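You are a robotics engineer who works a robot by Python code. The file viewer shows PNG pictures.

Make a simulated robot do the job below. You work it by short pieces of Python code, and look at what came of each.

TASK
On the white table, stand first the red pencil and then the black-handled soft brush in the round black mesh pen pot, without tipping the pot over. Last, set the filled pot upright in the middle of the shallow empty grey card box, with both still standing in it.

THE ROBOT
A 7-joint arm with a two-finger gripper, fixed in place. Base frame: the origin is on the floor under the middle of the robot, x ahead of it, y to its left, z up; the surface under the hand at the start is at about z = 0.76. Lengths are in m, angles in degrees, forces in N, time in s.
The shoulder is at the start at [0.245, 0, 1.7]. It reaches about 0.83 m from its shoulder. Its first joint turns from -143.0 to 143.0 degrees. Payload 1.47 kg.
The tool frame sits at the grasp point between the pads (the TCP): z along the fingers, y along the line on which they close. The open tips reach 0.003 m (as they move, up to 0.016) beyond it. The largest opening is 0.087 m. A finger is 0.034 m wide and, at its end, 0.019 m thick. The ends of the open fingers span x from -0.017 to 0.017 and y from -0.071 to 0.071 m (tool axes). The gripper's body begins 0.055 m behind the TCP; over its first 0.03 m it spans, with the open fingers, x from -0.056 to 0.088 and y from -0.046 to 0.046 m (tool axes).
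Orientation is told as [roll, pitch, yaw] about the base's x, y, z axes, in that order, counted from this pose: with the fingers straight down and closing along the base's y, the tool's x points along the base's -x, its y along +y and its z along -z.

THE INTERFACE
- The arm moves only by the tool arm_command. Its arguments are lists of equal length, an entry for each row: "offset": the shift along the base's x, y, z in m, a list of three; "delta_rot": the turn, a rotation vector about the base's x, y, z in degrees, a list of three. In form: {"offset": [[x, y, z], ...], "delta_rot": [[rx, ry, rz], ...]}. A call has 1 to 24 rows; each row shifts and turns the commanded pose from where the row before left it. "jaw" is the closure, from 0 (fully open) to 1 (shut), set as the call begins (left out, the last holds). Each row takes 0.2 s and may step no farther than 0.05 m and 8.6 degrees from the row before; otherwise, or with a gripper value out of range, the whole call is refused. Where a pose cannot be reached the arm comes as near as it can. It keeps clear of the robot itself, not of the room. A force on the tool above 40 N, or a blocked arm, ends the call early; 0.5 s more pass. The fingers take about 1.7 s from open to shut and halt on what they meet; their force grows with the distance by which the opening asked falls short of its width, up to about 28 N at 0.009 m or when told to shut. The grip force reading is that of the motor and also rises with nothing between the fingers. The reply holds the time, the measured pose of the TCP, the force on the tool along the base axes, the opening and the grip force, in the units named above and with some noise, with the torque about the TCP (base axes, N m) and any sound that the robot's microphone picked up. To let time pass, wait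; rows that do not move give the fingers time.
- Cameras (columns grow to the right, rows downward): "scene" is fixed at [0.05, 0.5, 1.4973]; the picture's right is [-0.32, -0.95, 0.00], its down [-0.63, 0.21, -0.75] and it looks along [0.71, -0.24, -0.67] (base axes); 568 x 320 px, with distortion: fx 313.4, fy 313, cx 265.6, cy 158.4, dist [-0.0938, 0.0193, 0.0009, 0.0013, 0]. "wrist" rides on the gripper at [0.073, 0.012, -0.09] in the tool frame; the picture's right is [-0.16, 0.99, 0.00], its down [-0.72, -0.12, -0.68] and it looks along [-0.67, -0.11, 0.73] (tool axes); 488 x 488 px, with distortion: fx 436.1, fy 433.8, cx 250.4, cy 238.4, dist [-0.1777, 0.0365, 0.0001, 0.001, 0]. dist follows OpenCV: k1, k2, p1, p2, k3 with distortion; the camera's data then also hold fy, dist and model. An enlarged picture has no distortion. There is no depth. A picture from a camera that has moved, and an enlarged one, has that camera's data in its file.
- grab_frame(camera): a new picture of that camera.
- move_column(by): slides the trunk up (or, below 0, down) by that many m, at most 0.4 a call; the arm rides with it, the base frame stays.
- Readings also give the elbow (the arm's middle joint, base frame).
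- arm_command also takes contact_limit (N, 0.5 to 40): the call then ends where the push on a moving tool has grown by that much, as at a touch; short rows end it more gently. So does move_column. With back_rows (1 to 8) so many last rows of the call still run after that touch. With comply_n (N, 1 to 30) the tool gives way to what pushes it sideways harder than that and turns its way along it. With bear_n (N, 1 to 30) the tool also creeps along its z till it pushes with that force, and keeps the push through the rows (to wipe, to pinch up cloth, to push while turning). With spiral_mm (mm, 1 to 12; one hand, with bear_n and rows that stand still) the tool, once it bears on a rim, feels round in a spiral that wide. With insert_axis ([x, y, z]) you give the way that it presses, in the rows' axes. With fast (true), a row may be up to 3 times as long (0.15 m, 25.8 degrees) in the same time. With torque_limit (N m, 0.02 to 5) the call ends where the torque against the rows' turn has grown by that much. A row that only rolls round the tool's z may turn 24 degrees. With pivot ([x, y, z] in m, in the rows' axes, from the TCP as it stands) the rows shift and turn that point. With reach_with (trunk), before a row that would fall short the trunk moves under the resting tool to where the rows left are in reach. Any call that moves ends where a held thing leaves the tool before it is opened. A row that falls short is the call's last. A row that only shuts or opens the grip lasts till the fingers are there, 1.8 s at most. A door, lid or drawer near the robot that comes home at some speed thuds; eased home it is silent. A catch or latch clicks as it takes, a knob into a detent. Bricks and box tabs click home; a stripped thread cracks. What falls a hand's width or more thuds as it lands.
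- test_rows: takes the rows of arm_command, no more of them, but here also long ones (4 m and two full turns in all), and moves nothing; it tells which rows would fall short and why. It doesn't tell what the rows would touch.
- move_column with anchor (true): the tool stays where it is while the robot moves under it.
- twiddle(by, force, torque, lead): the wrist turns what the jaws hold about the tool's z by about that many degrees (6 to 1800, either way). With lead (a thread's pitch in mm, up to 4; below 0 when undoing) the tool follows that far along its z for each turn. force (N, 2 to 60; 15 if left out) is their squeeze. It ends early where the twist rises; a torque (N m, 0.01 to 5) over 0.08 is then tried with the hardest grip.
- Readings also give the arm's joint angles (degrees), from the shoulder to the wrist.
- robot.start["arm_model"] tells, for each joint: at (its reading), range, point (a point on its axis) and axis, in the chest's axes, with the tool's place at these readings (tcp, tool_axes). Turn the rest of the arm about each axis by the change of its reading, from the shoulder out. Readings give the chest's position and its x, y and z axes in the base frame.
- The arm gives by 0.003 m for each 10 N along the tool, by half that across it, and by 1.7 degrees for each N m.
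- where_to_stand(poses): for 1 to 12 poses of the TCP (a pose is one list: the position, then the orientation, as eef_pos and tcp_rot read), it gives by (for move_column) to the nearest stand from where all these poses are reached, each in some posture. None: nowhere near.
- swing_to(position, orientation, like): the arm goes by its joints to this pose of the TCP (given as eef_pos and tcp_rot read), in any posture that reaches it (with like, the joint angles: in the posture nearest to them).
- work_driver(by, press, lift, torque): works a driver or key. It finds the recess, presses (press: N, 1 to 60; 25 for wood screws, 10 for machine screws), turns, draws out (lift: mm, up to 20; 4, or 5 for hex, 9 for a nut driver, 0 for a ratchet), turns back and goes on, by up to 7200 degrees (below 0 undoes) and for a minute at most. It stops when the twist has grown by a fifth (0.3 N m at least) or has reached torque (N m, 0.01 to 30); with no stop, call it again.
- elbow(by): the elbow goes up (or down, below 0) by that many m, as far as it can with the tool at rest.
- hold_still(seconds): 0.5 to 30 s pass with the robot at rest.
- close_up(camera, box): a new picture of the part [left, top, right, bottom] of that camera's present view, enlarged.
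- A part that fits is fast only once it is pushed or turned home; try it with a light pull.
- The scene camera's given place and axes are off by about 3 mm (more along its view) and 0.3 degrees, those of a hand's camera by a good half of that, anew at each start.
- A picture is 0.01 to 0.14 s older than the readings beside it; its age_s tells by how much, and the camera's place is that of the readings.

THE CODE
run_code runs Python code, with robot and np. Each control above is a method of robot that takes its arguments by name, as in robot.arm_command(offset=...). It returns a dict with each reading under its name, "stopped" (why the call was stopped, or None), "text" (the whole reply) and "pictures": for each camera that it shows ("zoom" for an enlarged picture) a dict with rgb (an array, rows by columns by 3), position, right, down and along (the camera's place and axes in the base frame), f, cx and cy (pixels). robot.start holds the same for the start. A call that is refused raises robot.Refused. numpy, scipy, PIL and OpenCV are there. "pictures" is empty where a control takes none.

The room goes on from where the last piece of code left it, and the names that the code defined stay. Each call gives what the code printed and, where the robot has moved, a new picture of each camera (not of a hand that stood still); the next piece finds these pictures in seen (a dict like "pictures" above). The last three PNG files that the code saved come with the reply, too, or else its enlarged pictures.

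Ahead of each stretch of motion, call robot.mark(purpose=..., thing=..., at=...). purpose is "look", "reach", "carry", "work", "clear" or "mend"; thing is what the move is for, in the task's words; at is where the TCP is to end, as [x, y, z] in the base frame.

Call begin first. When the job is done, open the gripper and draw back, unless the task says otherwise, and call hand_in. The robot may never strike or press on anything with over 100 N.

Request:
begin()

```text
The code runs in /workdir/runs/start0.
time_s: 0.0
eef_pos: [0.4885, -0.0855, 1.1244]
tcp_rot: [0.0, 0.1, 0.0]
ft_force: [0.5, -0.8, 0.7]
moment: [0.0, -0.01, -0.05]
finger_gap: 0.0868
grip_force: 0.2
joint angles: [19.5, -0.9, -0.8, 29.8, -1.9, -38.9, -20.5]
elbow: [0.3367, -0.031, 1.3099]
trunk travel left (down, up): [-0.99, 0.25]
chest position: [-0.0005, 0.0014, 1.6148]
chest axes: [[1.0, 0.0, 0.0], [0.0, 1.0, 0.0], [0.0, 0.0, 1.0]]
at 0 s; pictures: scene, wrist
```

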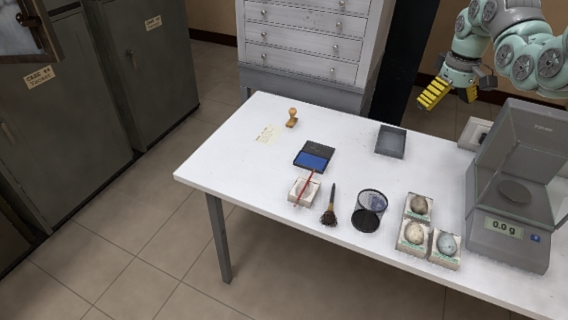

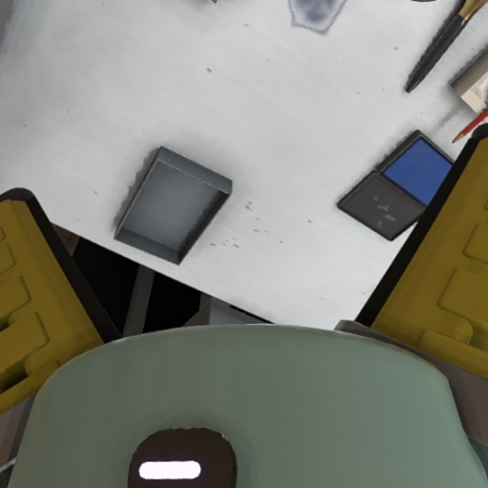

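```python
import numpy as np, json
from PIL import Image
s=robot.start
for k,v in s.items():
    if k not in('pictures',): print(k, v)
for k,p in s['pictures'].items():
    print(k,{a:b for a,b in p.items() if a!='rgb'})
z=robot.close_up(camera='scene',box=[270,130,410,250])
print(z['text'])
print({a:b for a,b in z['pictures']['zoom'].items() if a!='rgb'}, z['pictures']['zoom']['rgb'].shape)
Z1=z['pictures']['zoom']
z=robot.close_up(camera='scene',box=[340,100,480,200])
Z2=z['pictures']['zoom']
z=robot.close_up(camera='scene',box=[340,160,480,280])
Z3=z['pictures']['zoom']
```

```text
stopped None
text time_s: 0.0
eef_pos: [0.4885, -0.0855, 1.1244]
tcp_rot: [0.0, 0.1, 0.0]
ft_force: [0.5, -0.8, 0.7]
moment: [0.0, -0.01, -0.05]
finger_gap: 0.0868
grip_force: 0.2
joint angles: [19.5, -0.9, -0.8, 29.8, -1.9, -38.9, -20.5]
elbow: [0.3367, -0.031, 1.3099]
trunk travel left (down, up): [-0.99, 0.25]
chest position: [-0.0005, 0.0014, 1.6148]
chest axes: [[1.0, 0.0, 0.0], [0.0, 1.0, 0.0], [0.0, 0.0, 1.0]]
time_s 0.0
eef_pos [0.4885, -0.0855, 1.1244]
tcp_rot [0.0, 0.1, 0.0]
ft_force [0.5, -0.8, 0.7]
moment [0.0, -0.01, -0.05]
finger_gap 0.0868
grip_force 0.2
joint angles [19.5, -0.9, -0.8, 29.8, -1.9, -38.9, -20.5]
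elbow [0.3367, -0.031, 1.3099]
trunk travel left (down, up) [-0.99, 0.25]
chest position [-0.0005, 0.0014, 1.6148]
chest axes [[1.0, 0.0, 0.0], [0.0, 1.0, 0.0], [0.0, 0.0, 1.0]]
arm_model {'at': [19.55, -0.9, -0.84, 29.82, -1.88, -38.86, -20.48], 'range': [[-141.0, 141.0], [-24.0, 37.0], [-36.0, 36.0], [-17.0, 37.0], [-164.0, 164.0], [-39.0, 39.0], [-172.0, 172.0]], 'point': [[0.245, 0.0, 0.085], [0.2429, 0.0007, -0.0939], [0.239, 0.0029, -0.1877], [0.3395, -0.0293, -0.3047], [0.3789, -0.044, -0.2836], [0.4898, -0.0855, -0.3086], [0.4898, -0.0855, -0.3686]], 'axis': [[0.0, 0.0, -1.0], [-1.0039, -2.8271, 0.0], [-1.8826, 0.6685, 0.0939], [-1.3431, -3.7659, -0.1175], [0.8378, -0.3128, 0.4475], [-1.0492, -2.8105, 0.0001], [0.0, -0.0001, -1.0]], 'slides': [False, False, False, False, False, False, False], 'tcp': [0.4898, -0.0855, -0.491], 'tool_axes': [[-1.0, -0.0001, 0.0], [-0.0001, 1.0, -0.0001], [0.0, -0.0001, -1.0]]}
scene {'position': array([0.05  , 0.5   , 1.4973]), 'right': array([-0.3221, -0.9467,  0.    ]), 'down': array([-0.6304,  0.2145, -0.7461]), 'along': array([ 0.7063, -0.2403, -0.6659]), 'f': 313.4, 'cx': 265.6, 'cy': 158.4, 'fy': 313.0, 'dist': array([-0.0938,  0.0193,  0.0009,  0.0013,  0.    ]), 'model': 'radial', 'age_s': 0.073}
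wrist {'position': array([ 0.4172, -0.0746,  1.213 ]), 'right': array([1.581e-01, 9.875e-01, 3.000e-04]), 'down': array([ 0.7246, -0.1162,  0.6792]), 'along': array([ 0.6707, -0.1073, -0.7339]), 'f': 436.1, 'cx': 250.4, 'cy': 238.4, 'fy': 433.8, 'dist': array([-1.777e-01,  3.650e-02,  1.000e-04,  1.000e-03,  0.000e+00]), 'model': 'radial', 'age_s': 0.074}
2.59 times; it has an f, cx and cy of its own
{'position': array([0.05  , 0.5   , 1.4973]), 'right': array([-0.3221, -0.9467,  0.    ]), 'down': array([-0.6304,  0.2145, -0.7461]), 'along': array([ 0.7063, -0.2403, -0.6659]), 'f': 812.4, 'cx': 86.3, 'cy': 75.2, 'age_s': 0.073} (319, 568, 3)
at 0 s; pictures: 002_zoom.png, 003_zoom.png, 004_zoom.png
```

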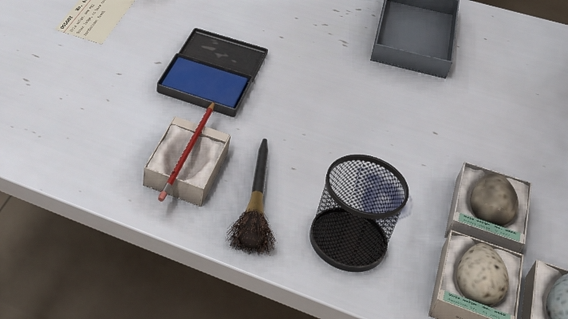

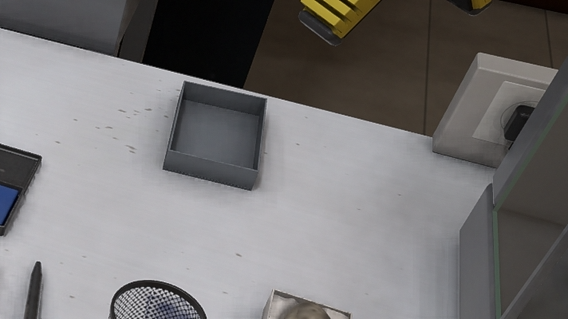

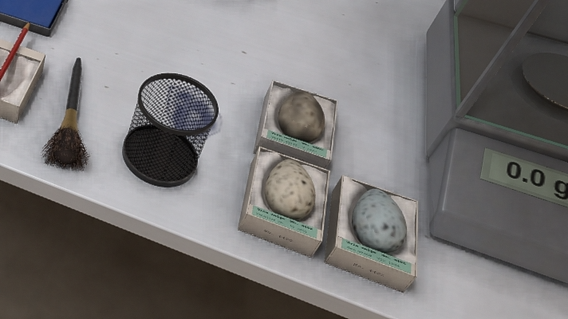

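```python
import cv2
from scipy.spatial.transform import Rotation as Rot
def ray(p,u,v):
    f=p['f']; fy=p.get('fy',f)
    if 'dist' in p and p['dist'] is not None:
        K=np.array([[f,0,p['cx']],[0,fy,p['cy']],[0,0,1.]])
        xy=cv2.undistortPointsIter(np.array([[[u,v]]],float),K,np.array(p['dist'],float),None,None,(3,100,1e-9))[0,0]
    else: xy=[(u-p['cx'])/f,(v-p['cy'])/fy]
    d=xy[0]*np.array(p['right'])+xy[1]*np.array(p['down'])+np.array(p['along'])
    return np.array(p['position'],float),d/np.linalg.norm(d)
def hit(p,u,v,z):
    o,d=ray(p,u,v); return o+d*(z-o[2])/d[2]
def proj(p,P):
    P=np.atleast_2d(np.array(P,float))-np.array(p['position'])
    M=np.array([p['right'],p['down'],p['along']])
    c=P@np.linalg.inv(M)
    x=c[:,0]/c[:,2]; y=c[:,1]/c[:,2]
    if 'dist' in p and p['dist'] is not None:
        k1,k2,p1,p2,k3=p['dist']; r2=x*x+y*y; k=1+k1*r2+k2*r2**2+k3*r2**3
        x,y=x*k+2*p1*x*y+p2*(r2+2*x*x), y*k+p1*(r2+2*y*y)+2*p2*x*y
    return np.c_[p['f']*x+p['cx'],p.get('fy',p['f'])*y+p['cy']]
def tri(obs):
    A=np.zeros((3,3));b=np.zeros(3);R=[]
    for p,u,v in obs:
        o,d=ray(p,u,v);M=np.eye(3)-np.outer(d,d);A+=M;b+=M@o;R.append((o,M))
    X=np.linalg.solve(A,b)
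    return X,[round(float(np.linalg.norm(M@(X-o))),4) for o,M in R]
def zoom(cam,box):
    z=robot.close_up(camera=cam,box=box); print(z['text']); return z['pictures']['zoom']
def save(p,name,sc=2,pts=None):
    im=cv2.resize(p['rgb'],None,fx=sc,fy=sc,interpolation=cv2.INTER_CUBIC)
    if pts is not None:
        for u,v in proj(p,pts): cv2.circle(im,(int(round((u+.5)*sc-.5)),int(round((v+.5)*sc-.5))),2,(0,255,0),-1)
    Image.fromarray(im).save(name)
S0=s['pictures']['scene'];W0=s['pictures']['wrist']
ZA=zoom('scene',[275,160,355,215]); ZB=zoom('scene',[305,178,395,235]); ZC=zoom('scene',[350,115,430,168])
save(ZA,'a.png');save(ZB,'b.png');save(ZC,'c.png')
```

```text
5.75 times; it has an f, cx and cy of its own
5.46 times; it has an f, cx and cy of its own
5.87 times; it has an f, cx and cy of its own
at 0 s; pictures: a.png, b.png, c.png
```

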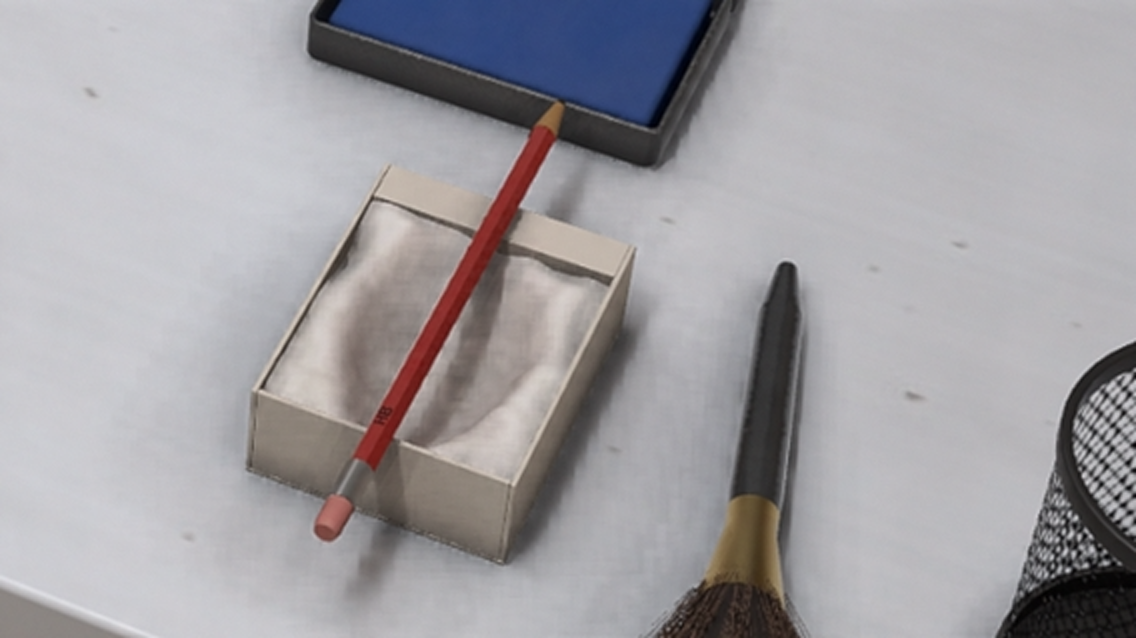

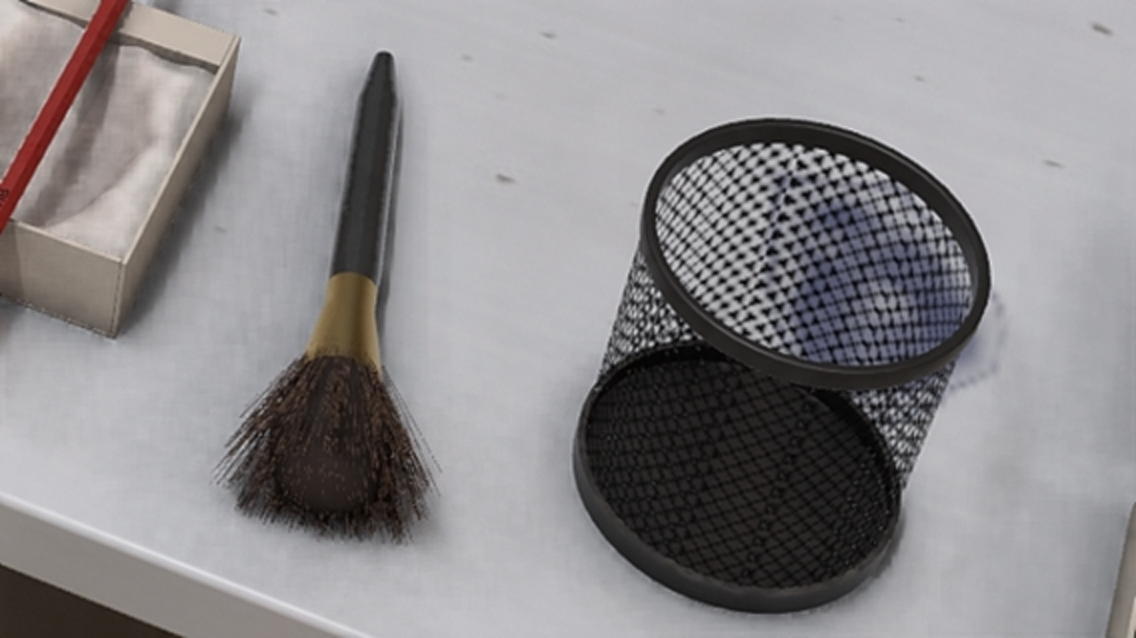

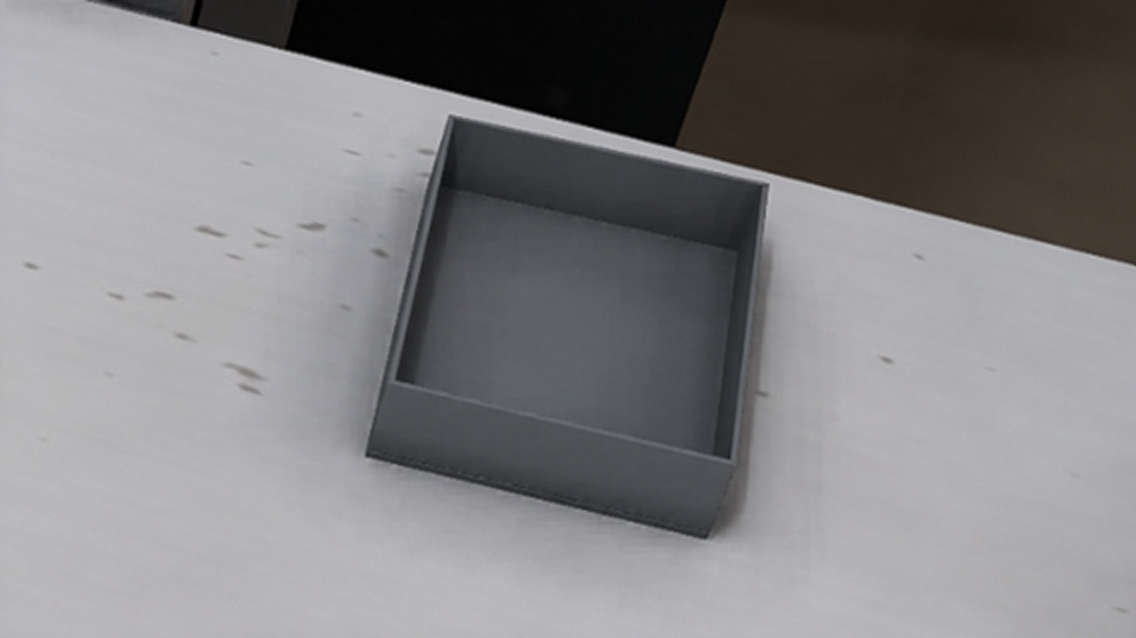

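```python
WA=zoom('wrist',[100,130,245,275]); WB=zoom('wrist',[368,0,488,160]); WC=zoom('wrist',[320,110,470,260])
save(WA,'a.png');save(WB,'b.png');save(WC,'c.png')
```

```text
3.24 times; it has an f, cx and cy of its own
2.57 times; it has an f, cx and cy of its own
2.97 times; it has an f, cx and cy of its own
at 0 s; pictures: a.png, b.png, c.png
```

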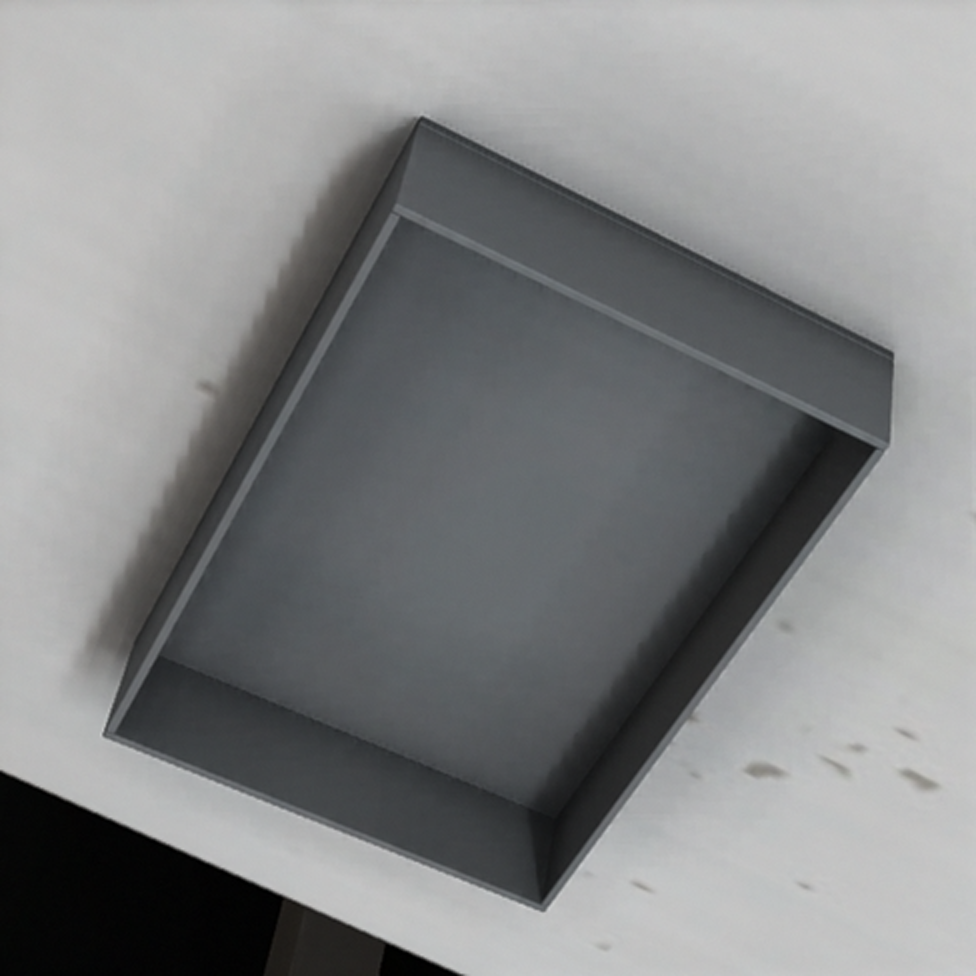

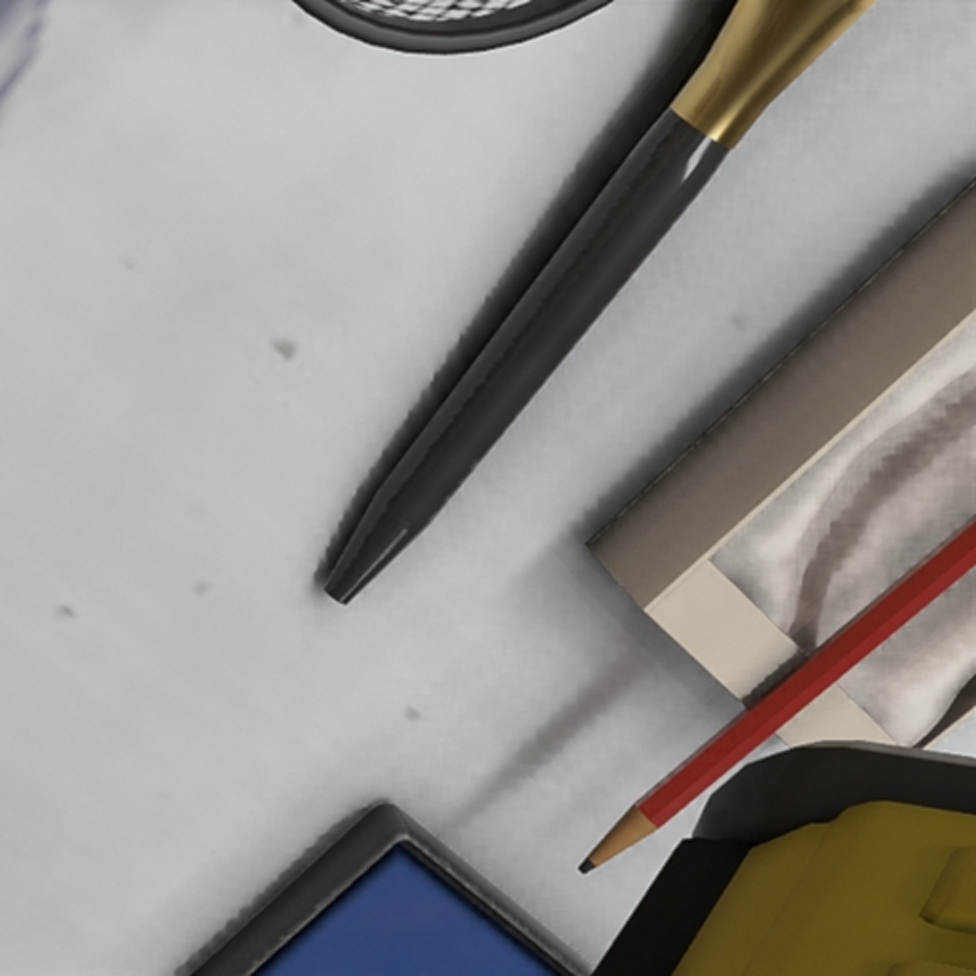

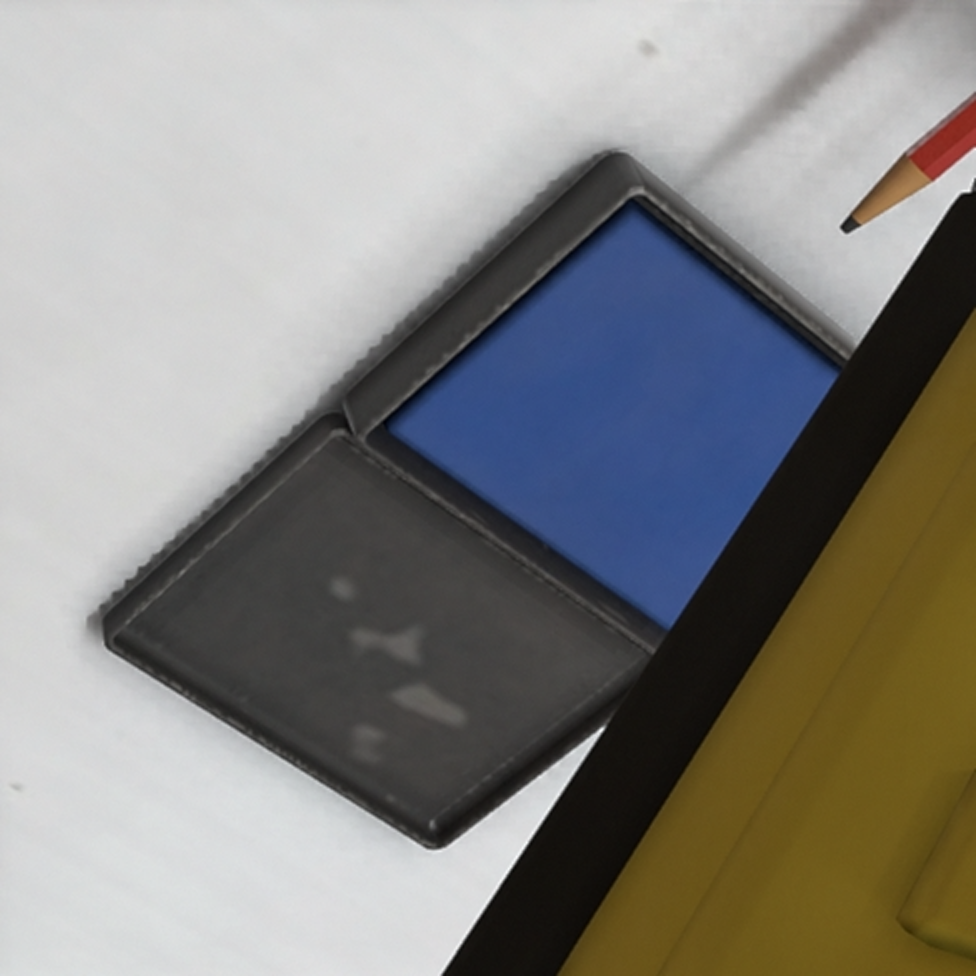

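```python
def h(p,U,V,sc=2): return (p,(U+.5)/sc-.5,(V+.5)/sc-.5)
np.set_printoptions(precision=4,suppress=True,linewidth=150)
T={
'gb_FL':[h(ZC,450,116),h(WA,545,910)],'gb_FR':[h(ZC,769,184),h(WA,104,735)],'gb_NR':[h(ZC,734,463),h(WA,395,207)],'gb_NL':[h(ZC,390,380),h(WA,888,446)],
'gb_NLb':[h(ZC,367,455),h(WA,893,354)],'gb_NRb':[h(ZC,707,538),h(WA,421,118)],
'pen_tip':[h(ZA,563,97),h(WB,582,870)],'pen_wood':[h(ZA,544,130),h(WB,647,815)],
'br_end':[h(ZA,788,266),h(WB,335,598)],'br_fer':[h(ZA,756,505),h(WB,703,128)],
'sp1':[h(ZA,913,397),h(WB,285,348)],'sp2':[h(ZA,960,244),h(WB,66,610)],'sp3':[h(ZA,667,220),h(WB,412,713)],'sp4':[h(ZA,873,268),h(WB,201,588)],'sp5':[h(ZA,614,449),h(WB,738,322)],
'sp6':[h(ZC,312,227),h(WA,765,770)],'sp7':[h(ZC,210,231),h(WA,918,778)],'sp8':[h(ZC,762,394),h(WA,207,387)],
'cb_FR':[h(ZA,635,248),h(WB,645,610)]}
P={}
for k,o in T.items():
    X,e=tri(o);P[k]=X;print(k,X,e)
```

```text
gb_FL [ 0.8391 -0.2432  0.7935] [0.0021, 0.0021]
gb_FR [ 0.7724 -0.316   0.7959] [0.0017, 0.0017]
gb_NR [ 0.6637 -0.2208  0.7938] [0.0018, 0.0018]
gb_NL [ 0.728  -0.1466  0.7941] [0.0021, 0.0021]
gb_NLb [ 0.728  -0.1465  0.7646] [0.002, 0.002]
gb_NRb [ 0.6627 -0.2205  0.7654] [0.0015, 0.0015]
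pen_tip [0.6905 0.1127 0.798 ] [0.0028, 0.0028]
pen_wood [0.6795 0.1236 0.7983] [0.0031, 0.0031]
br_end [0.6367 0.0657 0.7677] [0.0024, 0.0024]
br_fer [0.5562 0.119  0.7762] [0.0026, 0.0026]
sp1 [0.587  0.0534 0.762 ] [0.0021, 0.0021]
sp2 [0.6329 0.0124 0.7626] [0.0023, 0.0023]
sp3 [0.6685 0.0863 0.7618] [0.0026, 0.0026]
sp4 [0.6329 0.04   0.762 ] [0.0024, 0.0024]
sp5 [0.5961 0.1384 0.7619] [0.0024, 0.0024]
sp6 [ 0.8337 -0.1954  0.7634] [0.0022, 0.0022]
sp7 [ 0.8426 -0.1627  0.7628] [0.0027, 0.0027]
sp8 [ 0.7136 -0.2793  0.7652] [0.0016, 0.0016]
cb_FR [0.6358 0.117  0.7932] [0.002, 0.002]
at 0 s; pictures: none, as the robot has not moved
```

```python
def H(p,U,V,z,sc=2): return hit(*h(p,U,V,sc),z)
for n,(U,V,z) in dict(tip=(563,97,.797),wood=(544,130,.797),fer=(368,462,.797),er0=(338,502,.797),er=(327,530,.797),
  cFL=(388,166,.793),cFR=(635,248,.793),cNR=(512,484,.793),cNL=(254,390,.793),cNRb=(505,562,.762),cNLb=(248,469,.762)).items(): print(n,H(ZA,U,V,z))
for n,(U,V,z) in dict(end=(385,55,.767),f0=(354,281,.775),f1=(343,358,.778),f1l=(307,358,.778),f1r=(381,362,.778),f0l=(332,278,.775),f0r=(377,284,.775),br=(325,505,.782),brl=(217,475,.78),brr=(438,480,.78)).items(): print(n,H(ZB,U,V,z))
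from scipy.optimize import least_squares
top=[(641,222),(655,174),(700,133),(780,118),(860,134),(930,177),(975,230),(990,280)]
topin=[(657,215),(700,310),(760,349),(850,368),(930,355),(972,305)]
bot=[(574,455),(590,512),(640,565),(700,598),(770,612),(840,598),(885,564),(903,520)]
def fit(p,pts,z):
    Q=np.array([H(p,U,V,z)[:2] for U,V in pts])
    r=least_squares(lambda a:np.linalg.norm(Q-a[:2],axis=1)-a[2],[*Q.mean(0),.04]);return r.x,np.abs(r.fun).max()
print('bot',fit(ZB,bot,.762))
for z in(.84,.85,.86,.87): print(z,fit(ZB,top,z),fit(ZB,topin,z))
```

```text
tip [0.6951 0.1118 0.797 ]
wood [0.6847 0.1226 0.797 ]
fer [0.5889 0.217  0.797 ]
er0 [0.5792 0.2293 0.797 ]
er [0.5717 0.2354 0.797 ]
cFL [0.6892 0.1677 0.793 ]
cFR [0.6386 0.1168 0.793 ]
cNR [0.5734 0.1836 0.793 ]
cNL [0.6241 0.2338 0.793 ]
cNRb [0.5731 0.1825 0.762 ]
cNLb [0.6239 0.234  0.762 ]
end [0.6404 0.0651 0.767 ]
f0 [0.5606 0.1185 0.775 ]
f1 [0.5357 0.1354 0.778 ]
f1l [0.5388 0.1444 0.778 ]
f1r [0.5312 0.1264 0.778 ]
f0l [0.5634 0.1237 0.775 ]
f0r [0.5576 0.1131 0.775 ]
br [0.4921 0.1639 0.782 ]
brl [0.5107 0.1848 0.78  ]
brr [0.491  0.1318 0.78  ]
bot (array([0.4778, 0.0477, 0.0421]), np.float64(0.00035354489142678386))
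0.84 (array([0.4886, 0.0378, 0.0421]), np.float64(0.0005083967491835012)) (array([0.4872, 0.0384, 0.0388]), np.float64(0.0006076546533532734))
0.85 (array([0.4819, 0.0448, 0.0415]), np.float64(0.0005006621267120079)) (array([0.4805, 0.0454, 0.0382]), np.float64(0.0005984099457181508))
0.86 (array([0.4753, 0.0518, 0.0408]), np.float64(0.000492927504121235)) (array([0.4739, 0.0524, 0.0376]), np.float64(0.0005891652379186665))
0.87 (array([0.4686, 0.0589, 0.0402]), np.float64(0.00048519288166029573)) (array([0.4672, 0.0594, 0.037 ]), np.float64(0.0005799205302839186))
at 0 s; pictures: none, as the robot has not moved
```

```python
for n,(u,v,z) in dict(scNL=(465,248,.762),scNR=(543,275,.762),scFL=(465,176,.83),tNL=(173,175,.762),tFL=(257,90,.762),tN2=(530,318,.762),tF2=(456,140,.762),egg1=(419,204,.8),egg2=(414,233,.8),egg3=(447,245,.8)).items(): print(n,hit(S0,u,v,z))
for z in (.95,1.0,1.05,1.1): print(z,hit(S0,507,97,z),hit(S0,478,165,z))
poses=dict(pg=[.615,.192,.808,0,-15,-45],pr=[.478,.07,.885,0,55,-90],pr2=[.46,.048,.885,0,55,0],pr3=[.465,.06,.885,0,55,-45],bg=[.56,.118,.785,0,-15,-34],og=[.506,.02,.85,0,0,45],os=[.779,-.26,.853,0,0,45],os2=[.779,-.26,.92,0,0,45])
for k,v in poses.items():
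    print(k,robot.where_to_stand(poses=[v])['text'])
print(robot.where_to_stand(poses=list(poses.values())))
ZS=zoom('scene',[400,0,568,300]); save(ZS,'a.png')
```

```text
scNL [ 0.3021 -0.1657  0.762 ]
scNR [ 0.1605 -0.3063  0.762 ]
scFL [ 0.4805 -0.3016  0.83  ]
tNL [0.8509 0.5558 0.762 ]
tFL [1.3004 0.1173 0.762 ]
tN2 [ 0.0935 -0.1733  0.762 ]
tF2 [ 0.6933 -0.5047  0.762 ]
egg1 [ 0.4551 -0.1122  0.8   ]
egg2 [ 0.3759 -0.0321  0.8   ]
egg3 [ 0.3136 -0.0917  0.8   ]
0.95 [ 0.6668 -0.6316  0.95  ] [ 0.4236 -0.2251  0.95  ]
1.0 [ 0.6105 -0.5282  1.    ] [ 0.3895 -0.1588  1.    ]
1.05 [ 0.5541 -0.4248  1.05  ] [ 0.3554 -0.0926  1.05  ]
1.1 [ 0.4978 -0.3214  1.1   ] [ 0.3212 -0.0263  1.1   ]
pg by: -0.4
pr by: -0.3
pr2 by: -0.4
pr3 by: -0.3
bg by: -0.4
og by: -0.3
os by: None
os2 by: None
{'stopped': None, 'text': 'by: None', 'by': None, 'pictures': {}}
0.97 times; it has an f, cx and cy of its own
at 0 s; pictures: scene, wrist, a.png
```

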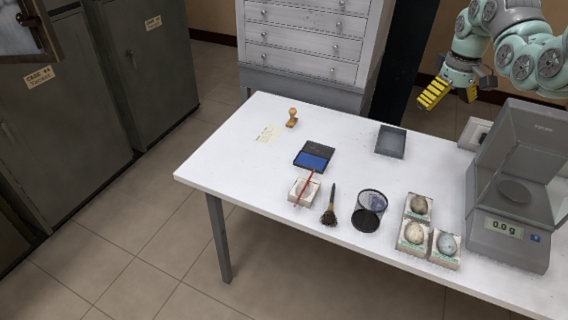

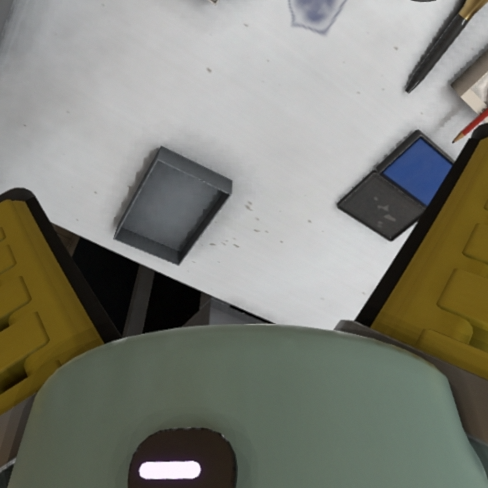

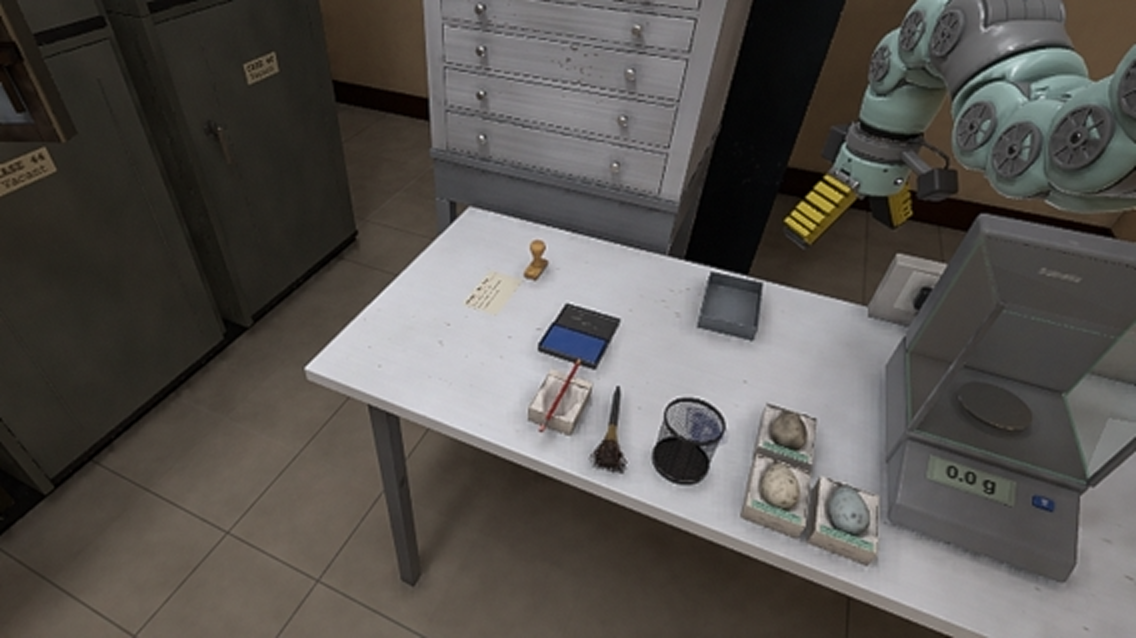

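```python
AM=s['arm_model'];q0=np.array(AM['at']);PT=np.array(AM['point']);AX=np.array(AM['axis']);RG=np.array(AM['range'])
R0=np.diag([-1.,1,-1])
def Rrpy(r): return Rot.from_euler('xyz',r,degrees=True).as_matrix()@R0
def rpy(R): return Rot.from_matrix(R@R0.T).as_euler('xyz',degrees=True)
def fk(q,cz=1.6148):
    R=np.eye(3);t=np.zeros(3);pts=[]
    for i in range(7):
        pts.append(R@PT[i]+t)
        Ri=Rot.from_rotvec(AX[i]*np.radians(q[i]-q0[i])).as_matrix()
        t=t+R@(PT[i]-Ri@PT[i]);R=R@Ri
    c=np.array([0,0,cz])
    return R@np.array(AM['tcp'])+t+c,R@np.array(AM['tool_axes']).T,np.array(pts)+c
def ik(p,R,cz,qi):
    def f(q):
        a,b,_=fk(q,cz);return np.r_[(a-p)*100,Rot.from_matrix(b@R.T).as_rotvec()*20,(q-qi)*1e-3]
    r=least_squares(f,np.clip(qi,RG[:,0]+.01,RG[:,1]-.01),bounds=(RG[:,0],RG[:,1]));return r.x,np.linalg.norm(r.fun[:3])*10,np.degrees(np.linalg.norm(r.fun[3:6])/20)
print(np.linalg.norm(AX,axis=1)); print(fk(np.zeros(7)))
c=(P['gb_FL']+P['gb_FR']+P['gb_NL']+P['gb_NR'])/4;print(c, np.hypot(c[0]-.245,c[1]))
tests=dict(near=[.722,-.205,.85,0,0,45],mid=[.751,-.232,.85,0,0,-45],near2=[.715,-.215,.85,0,0,65],near3=[.715,-.215,.89,0,0,65],side=[.778,-.202,.85,0,0,-45],side2=[.724,-.262,.85,0,0,-45],
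 side_t=[.778,-.202,.85,0,-25,-45],side2_t=[.724,-.262,.85,0,-25,-45],mid_t=[.751,-.232,.84,0,-30,-45],mid_t2=[.751,-.232,.84,0,-45,-45])
for k,v in {**poses,**tests}.items():
    out=[]
    for by in(-.2,-.25,-.3,-.35,-.4,-.45,-.5,-.55):
        q,e,a=ik(np.array(v[:3]),Rrpy(v[3:]),1.6148+by,q0); out.append('%5.1f'%(e+a))
    print(k,out,robot.where_to_stand(poses=[v])['text'])
```

```text
[1.     3.0001 2.     4.     1.     3.     1.    ]
(array([0.2785, 0.0007, 0.9909]), array([[-1.    , -0.    ,  0.0003],
       [-0.    ,  1.    ,  0.    ],
       [-0.0003,  0.    , -1.    ]]), array([[ 0.245 ,  0.    ,  1.6998],
       [ 0.2428, -0.    ,  1.5209],
       [ 0.2428,  0.0007,  1.427 ],
       [ 0.3537,  0.0007,  1.315 ],
       [ 0.3537,  0.0007,  1.268 ],
       [ 0.2784,  0.0007,  1.1733],
       [ 0.2784,  0.0007,  1.1133]]))
[ 0.7508 -0.2316  0.7943] 0.5563108647444716
pg ['119.8', ' 88.7', ' 62.5', ' 41.7', ' 26.4', ' 16.2', ' 10.7', '  9.6'] by: -0.4
pr [' 17.8', '  0.0', '  0.0', '  0.0', '  0.0', '  0.0', '  0.0', '  0.0'] by: -0.3
pr2 [' 70.6', ' 48.7', ' 34.5', ' 26.7', ' 24.8', ' 28.5', ' 38.5', ' 54.9'] by: -0.4
pr3 [' 52.4', ' 29.1', '  9.7', '  0.0', '  0.0', '  0.0', '  0.0', ' 11.7'] by: -0.3
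bg [' 78.5', ' 42.3', ' 11.4', '  0.0', '  0.0', '  0.0', '  0.0', '  0.0'] by: -0.4
og ['  0.0', '  0.0', '  0.0', '  0.0', '  0.0', ' 12.2', ' 23.3', ' 35.7'] by: -0.3
os ['229.6', '205.7', '185.4', '169.2', '157.1', '149.3', '145.5', '145.7'] by: None
os2 ['198.4', '179.4', '164.6', '154.0', '147.5', '145.1', '146.6', '151.6'] by: None
near ['172.0', '146.9', '126.1', '109.9', ' 98.5', ' 91.7', ' 89.2', ' 90.7'] by: None
mid ['201.3', '176.6', '155.9', '139.5', '127.6', '120.2', '116.9', '117.7'] by: None
near2 ['170.2', '145.1', '124.2', '108.1', ' 96.7', ' 89.9', ' 87.4', ' 89.0'] by: None
near3 ['149.8', '128.0', '111.0', ' 98.6', ' 90.9', ' 87.6', ' 88.4', ' 93.1'] by: None
side ['211.9', '187.4', '166.8', '150.3', '138.3', '130.6', '127.1', '127.5'] by: None
side2 ['192.8', '168.1', '147.3', '131.0', '119.2', '111.9', '108.9', '109.9'] by: None
side_t ['186.9', '159.7', '135.8', '116.0', '100.7', ' 90.3', ' 84.5', ' 83.3'] by: -0.6
side2_t ['165.4', '137.3', '112.8', ' 92.7', ' 77.4', ' 67.2', ' 62.0', ' 61.5'] by: -0.5
mid_t ['177.4', '148.5', '122.8', '101.1', ' 84.0', ' 71.8', ' 64.7', ' 62.5'] by: -0.5
mid_t2 ['172.4', '141.5', '113.5', ' 89.1', ' 68.9', ' 53.7', ' 43.8', ' 39.3'] by: -0.5
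at 0 s; pictures: scene, wrist
```

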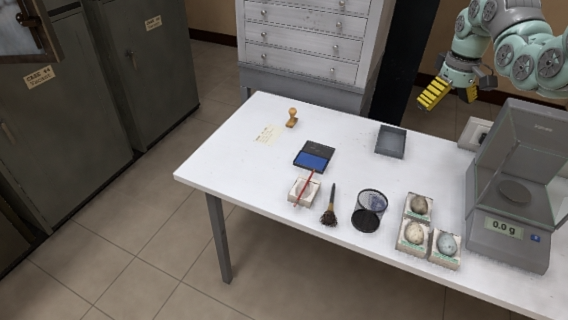

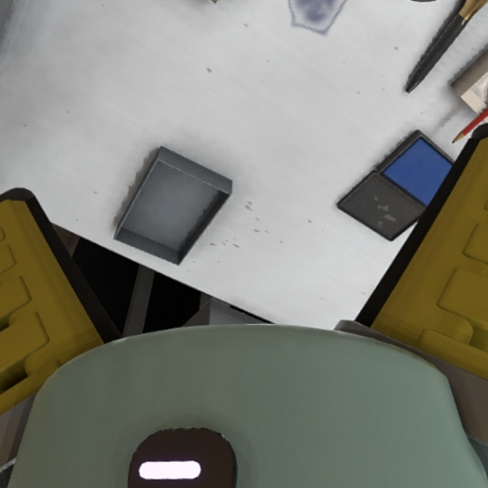

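```python
def wts(*ps): return robot.where_to_stand(poses=[list(map(float,p)) for p in ps])['by']
C=np.array([.751,-.232])
for name,yaw,off in(('R',-41,(-.026,-.030)),('L',-41,(.026,.030)),('mid',-41,(0,0)),('R25',-25,(-.017,-.036)),('R0',0,(0,-.04)),('R-60',-60,(-.035,-.02))):
    print(name,[(pt,wts([*(C+off),.845,0,-pt,yaw],[*(C+off),.89,0,-pt,yaw])) for pt in(0,10,15,20,25,30,40,50,60,75)])
print('near',[(r,wts([.714,-.215,.845,r,0,65])) for r in(0,-5,-10,-15)])
```

```text
R [(0, None), (10, None), (15, -0.6), (20, -0.5), (25, -0.5), (30, -0.5), (40, -0.5), (50, -0.5), (60, -0.5), (75, -0.5)]
L [(0, None), (10, None), (15, None), (20, -0.5), (25, -0.6), (30, -0.5), (40, -0.5), (50, -0.5), (60, -0.5), (75, -0.5)]
mid [(0, None), (10, None), (15, -0.5), (20, -0.6), (25, -0.5), (30, -0.5), (40, -0.5), (50, -0.5), (60, -0.5), (75, -0.5)]
R25 [(0, None), (10, None), (15, -0.5), (20, -0.6), (25, -0.5), (30, -0.5), (40, -0.5), (50, -0.5), (60, -0.5), (75, -0.5)]
R0 [(0, None), (10, None), (15, None), (20, None), (25, -0.6), (30, -0.6), (40, -0.5), (50, -0.5), (60, -0.5), (75, -0.6)]
R-60 [(0, None), (10, -0.5), (15, -0.6), (20, -0.5), (25, -0.5), (30, -0.5), (40, -0.5), (50, -0.5), (60, -0.5), (75, -0.5)]
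near [(0, None), (-5, -0.6), (-10, -0.5), (-15, -0.5)]
at 0 s; pictures: scene, wrist
```

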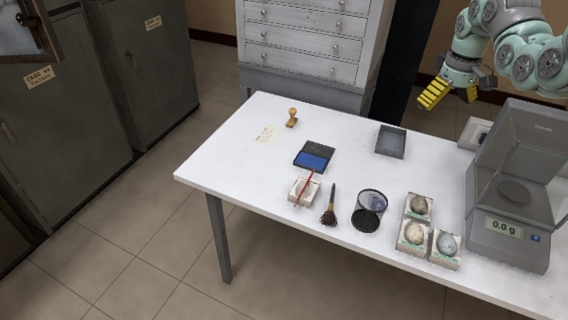

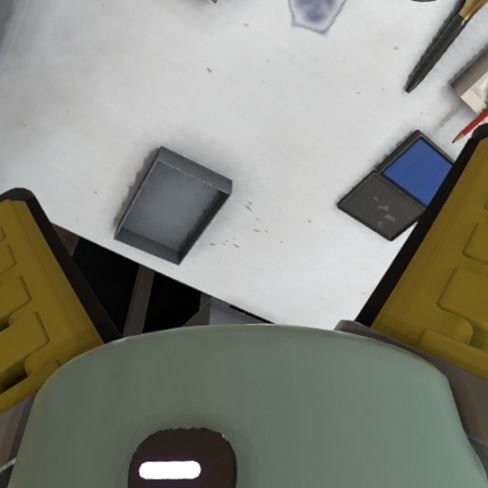

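```python
ZS=zoom('scene',[440,85,568,200]); save(ZS,'a.png')
ZS2=zoom('scene',[440,170,568,285]); save(ZS2,'b.png')
ZS3=zoom('scene',[400,0,568,125]); save(ZS3,'c.png')
O=np.array([.478,.048])
for yaw in(-90,-60,-41,-20,0,20,45,70,90):
    y=np.radians(yaw);n=np.array([-np.sin(y),np.cos(y)])
    print(yaw,[[(pt,wts([*(O+sg*.04*n),.845,0,-pt,yaw],[*(O+sg*.04*n),.89,0,-pt,yaw])) for pt in(25,40)] for sg in(-1,0,1)])
```

```text
2.55 times; it has an f, cx and cy of its own
2.52 times; it has an f, cx and cy of its own
2.26 times; it has an f, cx and cy of its own
-90 [[(25, -0.3), (40, -0.3)], [(25, -0.3), (40, -0.3)], [(25, -0.3), (40, -0.3)]]
-60 [[(25, -0.2), (40, -0.3)], [(25, -0.3), (40, -0.3)], [(25, -0.3), (40, -0.3)]]
-41 [[(25, -0.2), (40, -0.3)], [(25, -0.3), (40, -0.3)], [(25, -0.3), (40, -0.3)]]
-20 [[(25, -0.2), (40, -0.2)], [(25, -0.2), (40, -0.3)], [(25, -0.3), (40, -0.3)]]
0 [[(25, -0.2), (40, -0.2)], [(25, -0.2), (40, -0.2)], [(25, -0.2), (40, -0.3)]]
20 [[(25, -0.2), (40, -0.2)], [(25, -0.2), (40, -0.2)], [(25, -0.2), (40, -0.2)]]
45 [[(25, -0.3), (40, -0.3)], [(25, -0.2), (40, -0.2)], [(25, -0.2), (40, -0.2)]]
70 [[(25, -0.3), (40, -0.3)], [(25, -0.3), (40, -0.3)], [(25, -0.2), (40, -0.3)]]
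90 [[(25, -0.3), (40, -0.3)], [(25, -0.3), (40, -0.3)], [(25, -0.3), (40, -0.3)]]
at 0 s; pictures: scene, wrist, a.png, b.png, c.png
```

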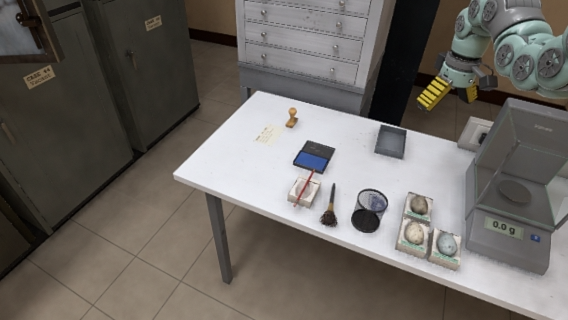

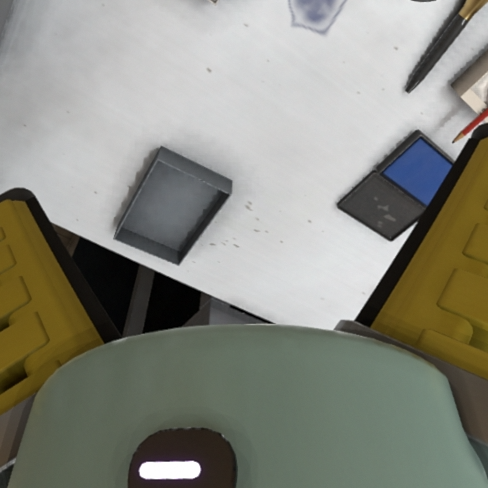

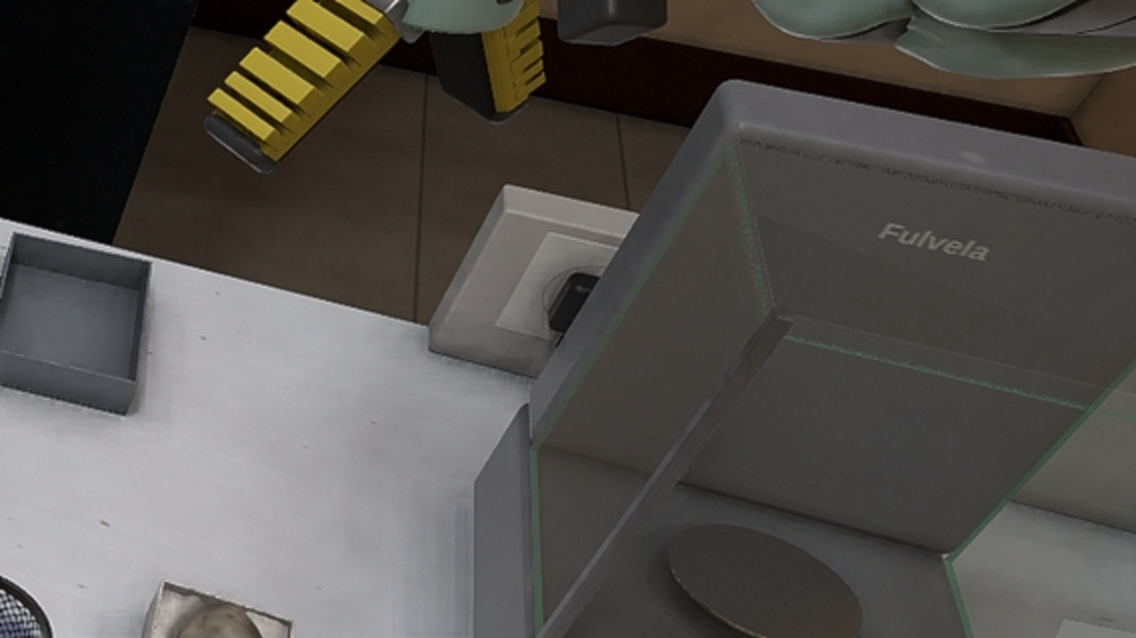

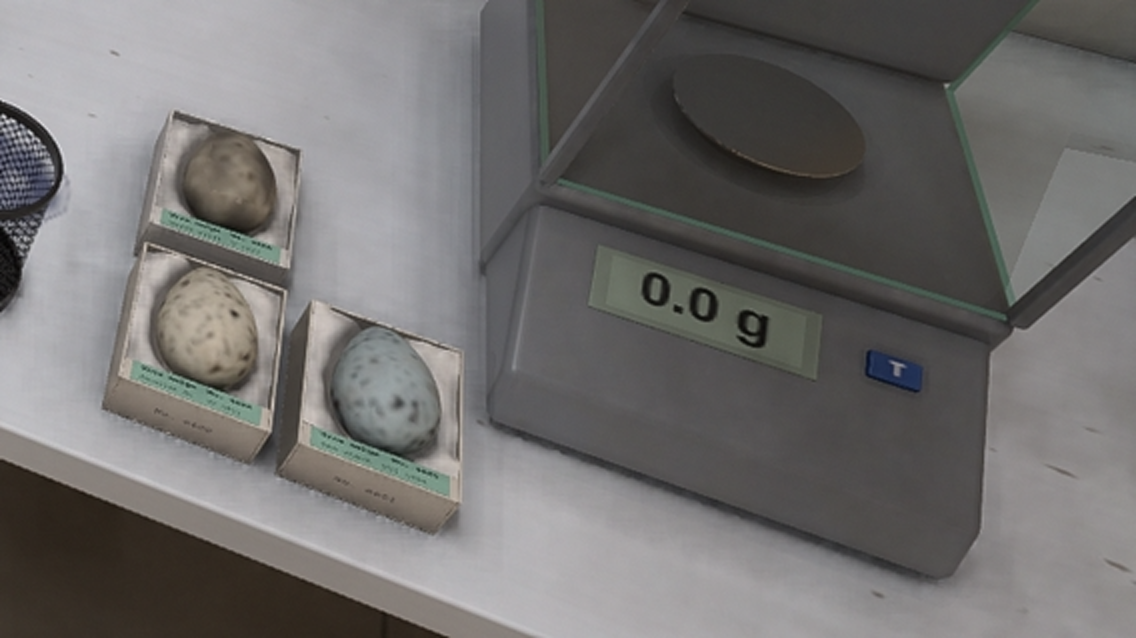

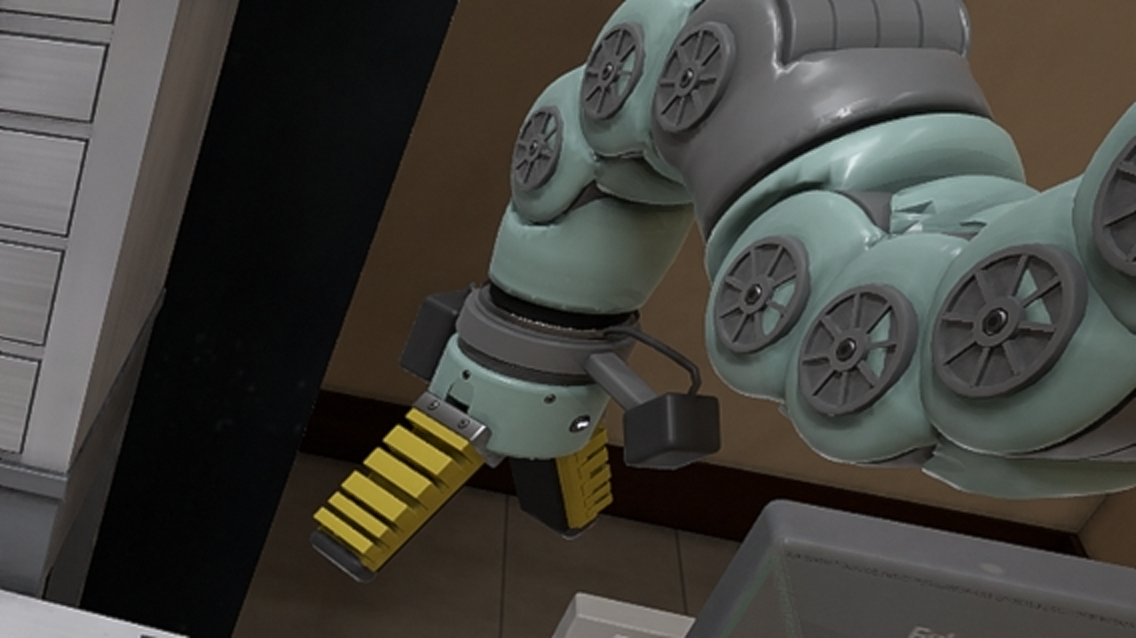

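```python
for z in(1.0,1.05,1.1): print(z,H(ZS,780,312,z),H(ZS,730,85,z))
print([H(ZS2,540,190,z) for z in(.83,.85)],H(ZS2,490,422,.765))
cur=dict(p=np.array(s['eef_pos']),R=Rrpy([0,0,0]))
def rows_to(wps,p=None,R=None,step=.045,ang=8.,long=False):
    p=cur['p'].copy() if p is None else np.array(p,float);R=cur['R'].copy() if R is None else R
    off=[];rot=[]
    for w in wps:
        p1=np.array(w[0],float);R1=w[1] if np.ndim(w[1])==2 else Rrpy(w[1])
        rv=Rot.from_matrix(R1@R.T).as_rotvec(degrees=True)
        n=1 if long else max(1,int(np.ceil(np.linalg.norm(p1-p)/step)),int(np.ceil(np.linalg.norm(rv)/ang)),w[2] if len(w)>2 else 1)
        for i in range(n): off.append(((p1-p)/n).tolist());rot.append((rv/n).tolist())
        p,R=p1,R1
    return off,rot
def test(wps,**k):
    o,r=rows_to(wps,long=True,**k);return robot.test_rows(offset=o,delta_rot=r)
for z in(1.1,1.14,1.18,1.22,1.26,1.3,1.34):
    print(z,test([([.612,.195,z],[0,-15,-45])])['text'])
```

```text
1.0 [ 0.4273 -0.3498  1.    ] [ 0.6015 -0.5258  1.    ]
1.05 [ 0.3894 -0.2644  1.05  ] [ 0.546  -0.4227  1.05  ]
1.1 [ 0.3515 -0.1789  1.1   ] [ 0.4906 -0.3195  1.1   ]
[array([ 0.3755, -0.2387,  0.83  ]), array([ 0.3657, -0.2165,  0.85  ])] [ 0.296 -0.161  0.765]
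1.1 every row is in reach
1.14 every row is in reach
1.18 every row is in reach
1.22 every row is in reach
1.26 every row is in reach
1.3 every row is in reach
1.34 would fall short: row 1 (row 1: joint 3, 6 at its end (1 is at the shoulder); short by 0.013 m and 2.0 degrees; the last pose is in reach with the trunk moved by 0.05 m; with reach_with the robot looks for a place from which the rows are in reach)
at 0 s; pictures: scene, wrist
```

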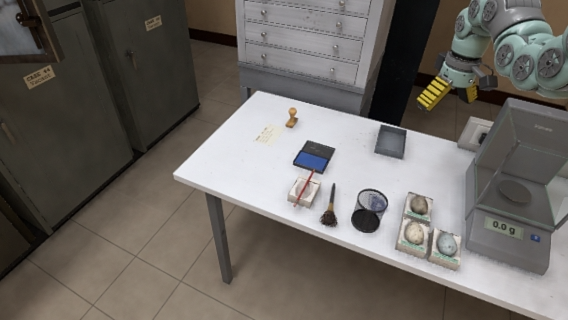

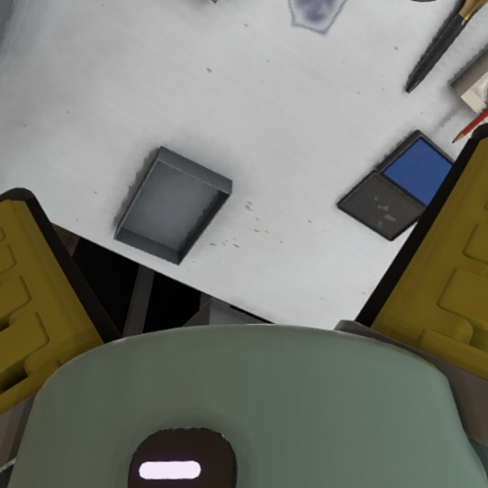

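```python
seq=[([.60,.205,.90],[0,-15,-45]),([.612,.195,.805],[0,-15,-45]),([.612,.195,.88],[0,-15,-45]),([.50,.10,1.0],[0,55,-90]),([.495,.075,.885],[0,58,-90]),([.495,.03,.93],[0,58,-90]),
([.55,.125,.88],[0,-12,-34]),([.56,.118,.785],[0,-12,-34]),([.56,.118,.88],[0,-12,-34]),([.45,.07,1.0],[0,55,-50]),([.462,.055,.875],[0,58,-50]),([.49,.02,.93],[0,58,-50]),([.48,.0,.93],[0,-25,10]),([.485,.008,.845],[0,-25,10])]
for D in(.22,.26,.30,.34,.38,.42):
    print(D,test([(np.array(p)+[0,0,D],r) for p,r in seq])['text'])
```

```text
0.22 would fall short: row 2, 3, 11 (row 2: the arm can't take that pose from this posture; short by 0.045 m and 0.0 degrees; another posture of the arm reaches the last pose; with reach_with the robot looks for a place from which the rows are in reach)
0.26 would fall short: row 2, 4, 5, 6, 7, 10, 11, 12, 13 (row 2: the arm can't take that pose from this posture; short by 0.007 m and 0.0 degrees; another posture of the arm reaches the last pose; with reach_with the robot looks for a place from which the rows are in reach)
0.3 would fall short: row 10, 11, 12, 13, 14 (row 10: joint 3, 6 at its end (1 is at the shoulder); short by 0.021 m and 9.0 degrees; another posture of the arm reaches the last pose; with reach_with the robot looks for a place from which the rows are in reach)
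0.34 would fall short: row 10, 11, 12, 13, 14 (row 10: joint 3, 6 at its end (1 is at the shoulder); short by 0.055 m and 22.0 degrees; the last pose is in reach with the trunk moved by 0.05 m; with reach_with the robot looks for a place from which the rows are in reach)
0.38 would fall short: row 10, 11, 12, 13, 14 (row 10: joint 3, 6 at its end (1 is at the shoulder); short by 0.122 m and 49.0 degrees; the last pose is in reach with the trunk moved by 0.1 m; with reach_with the robot looks for a place from which the rows are in reach)
0.42 would fall short: row 4, 5, 6, 7, 10, 11, 12, 13, 14 (row 4: joint 3, 6 at its end (1 is at the shoulder); short by 0.169 m and 72.0 degrees; the last pose is in reach with the trunk moved by 0.1 m; with reach_with the robot looks for a place from which the rows are in reach)
at 0 s; pictures: scene, wrist
```

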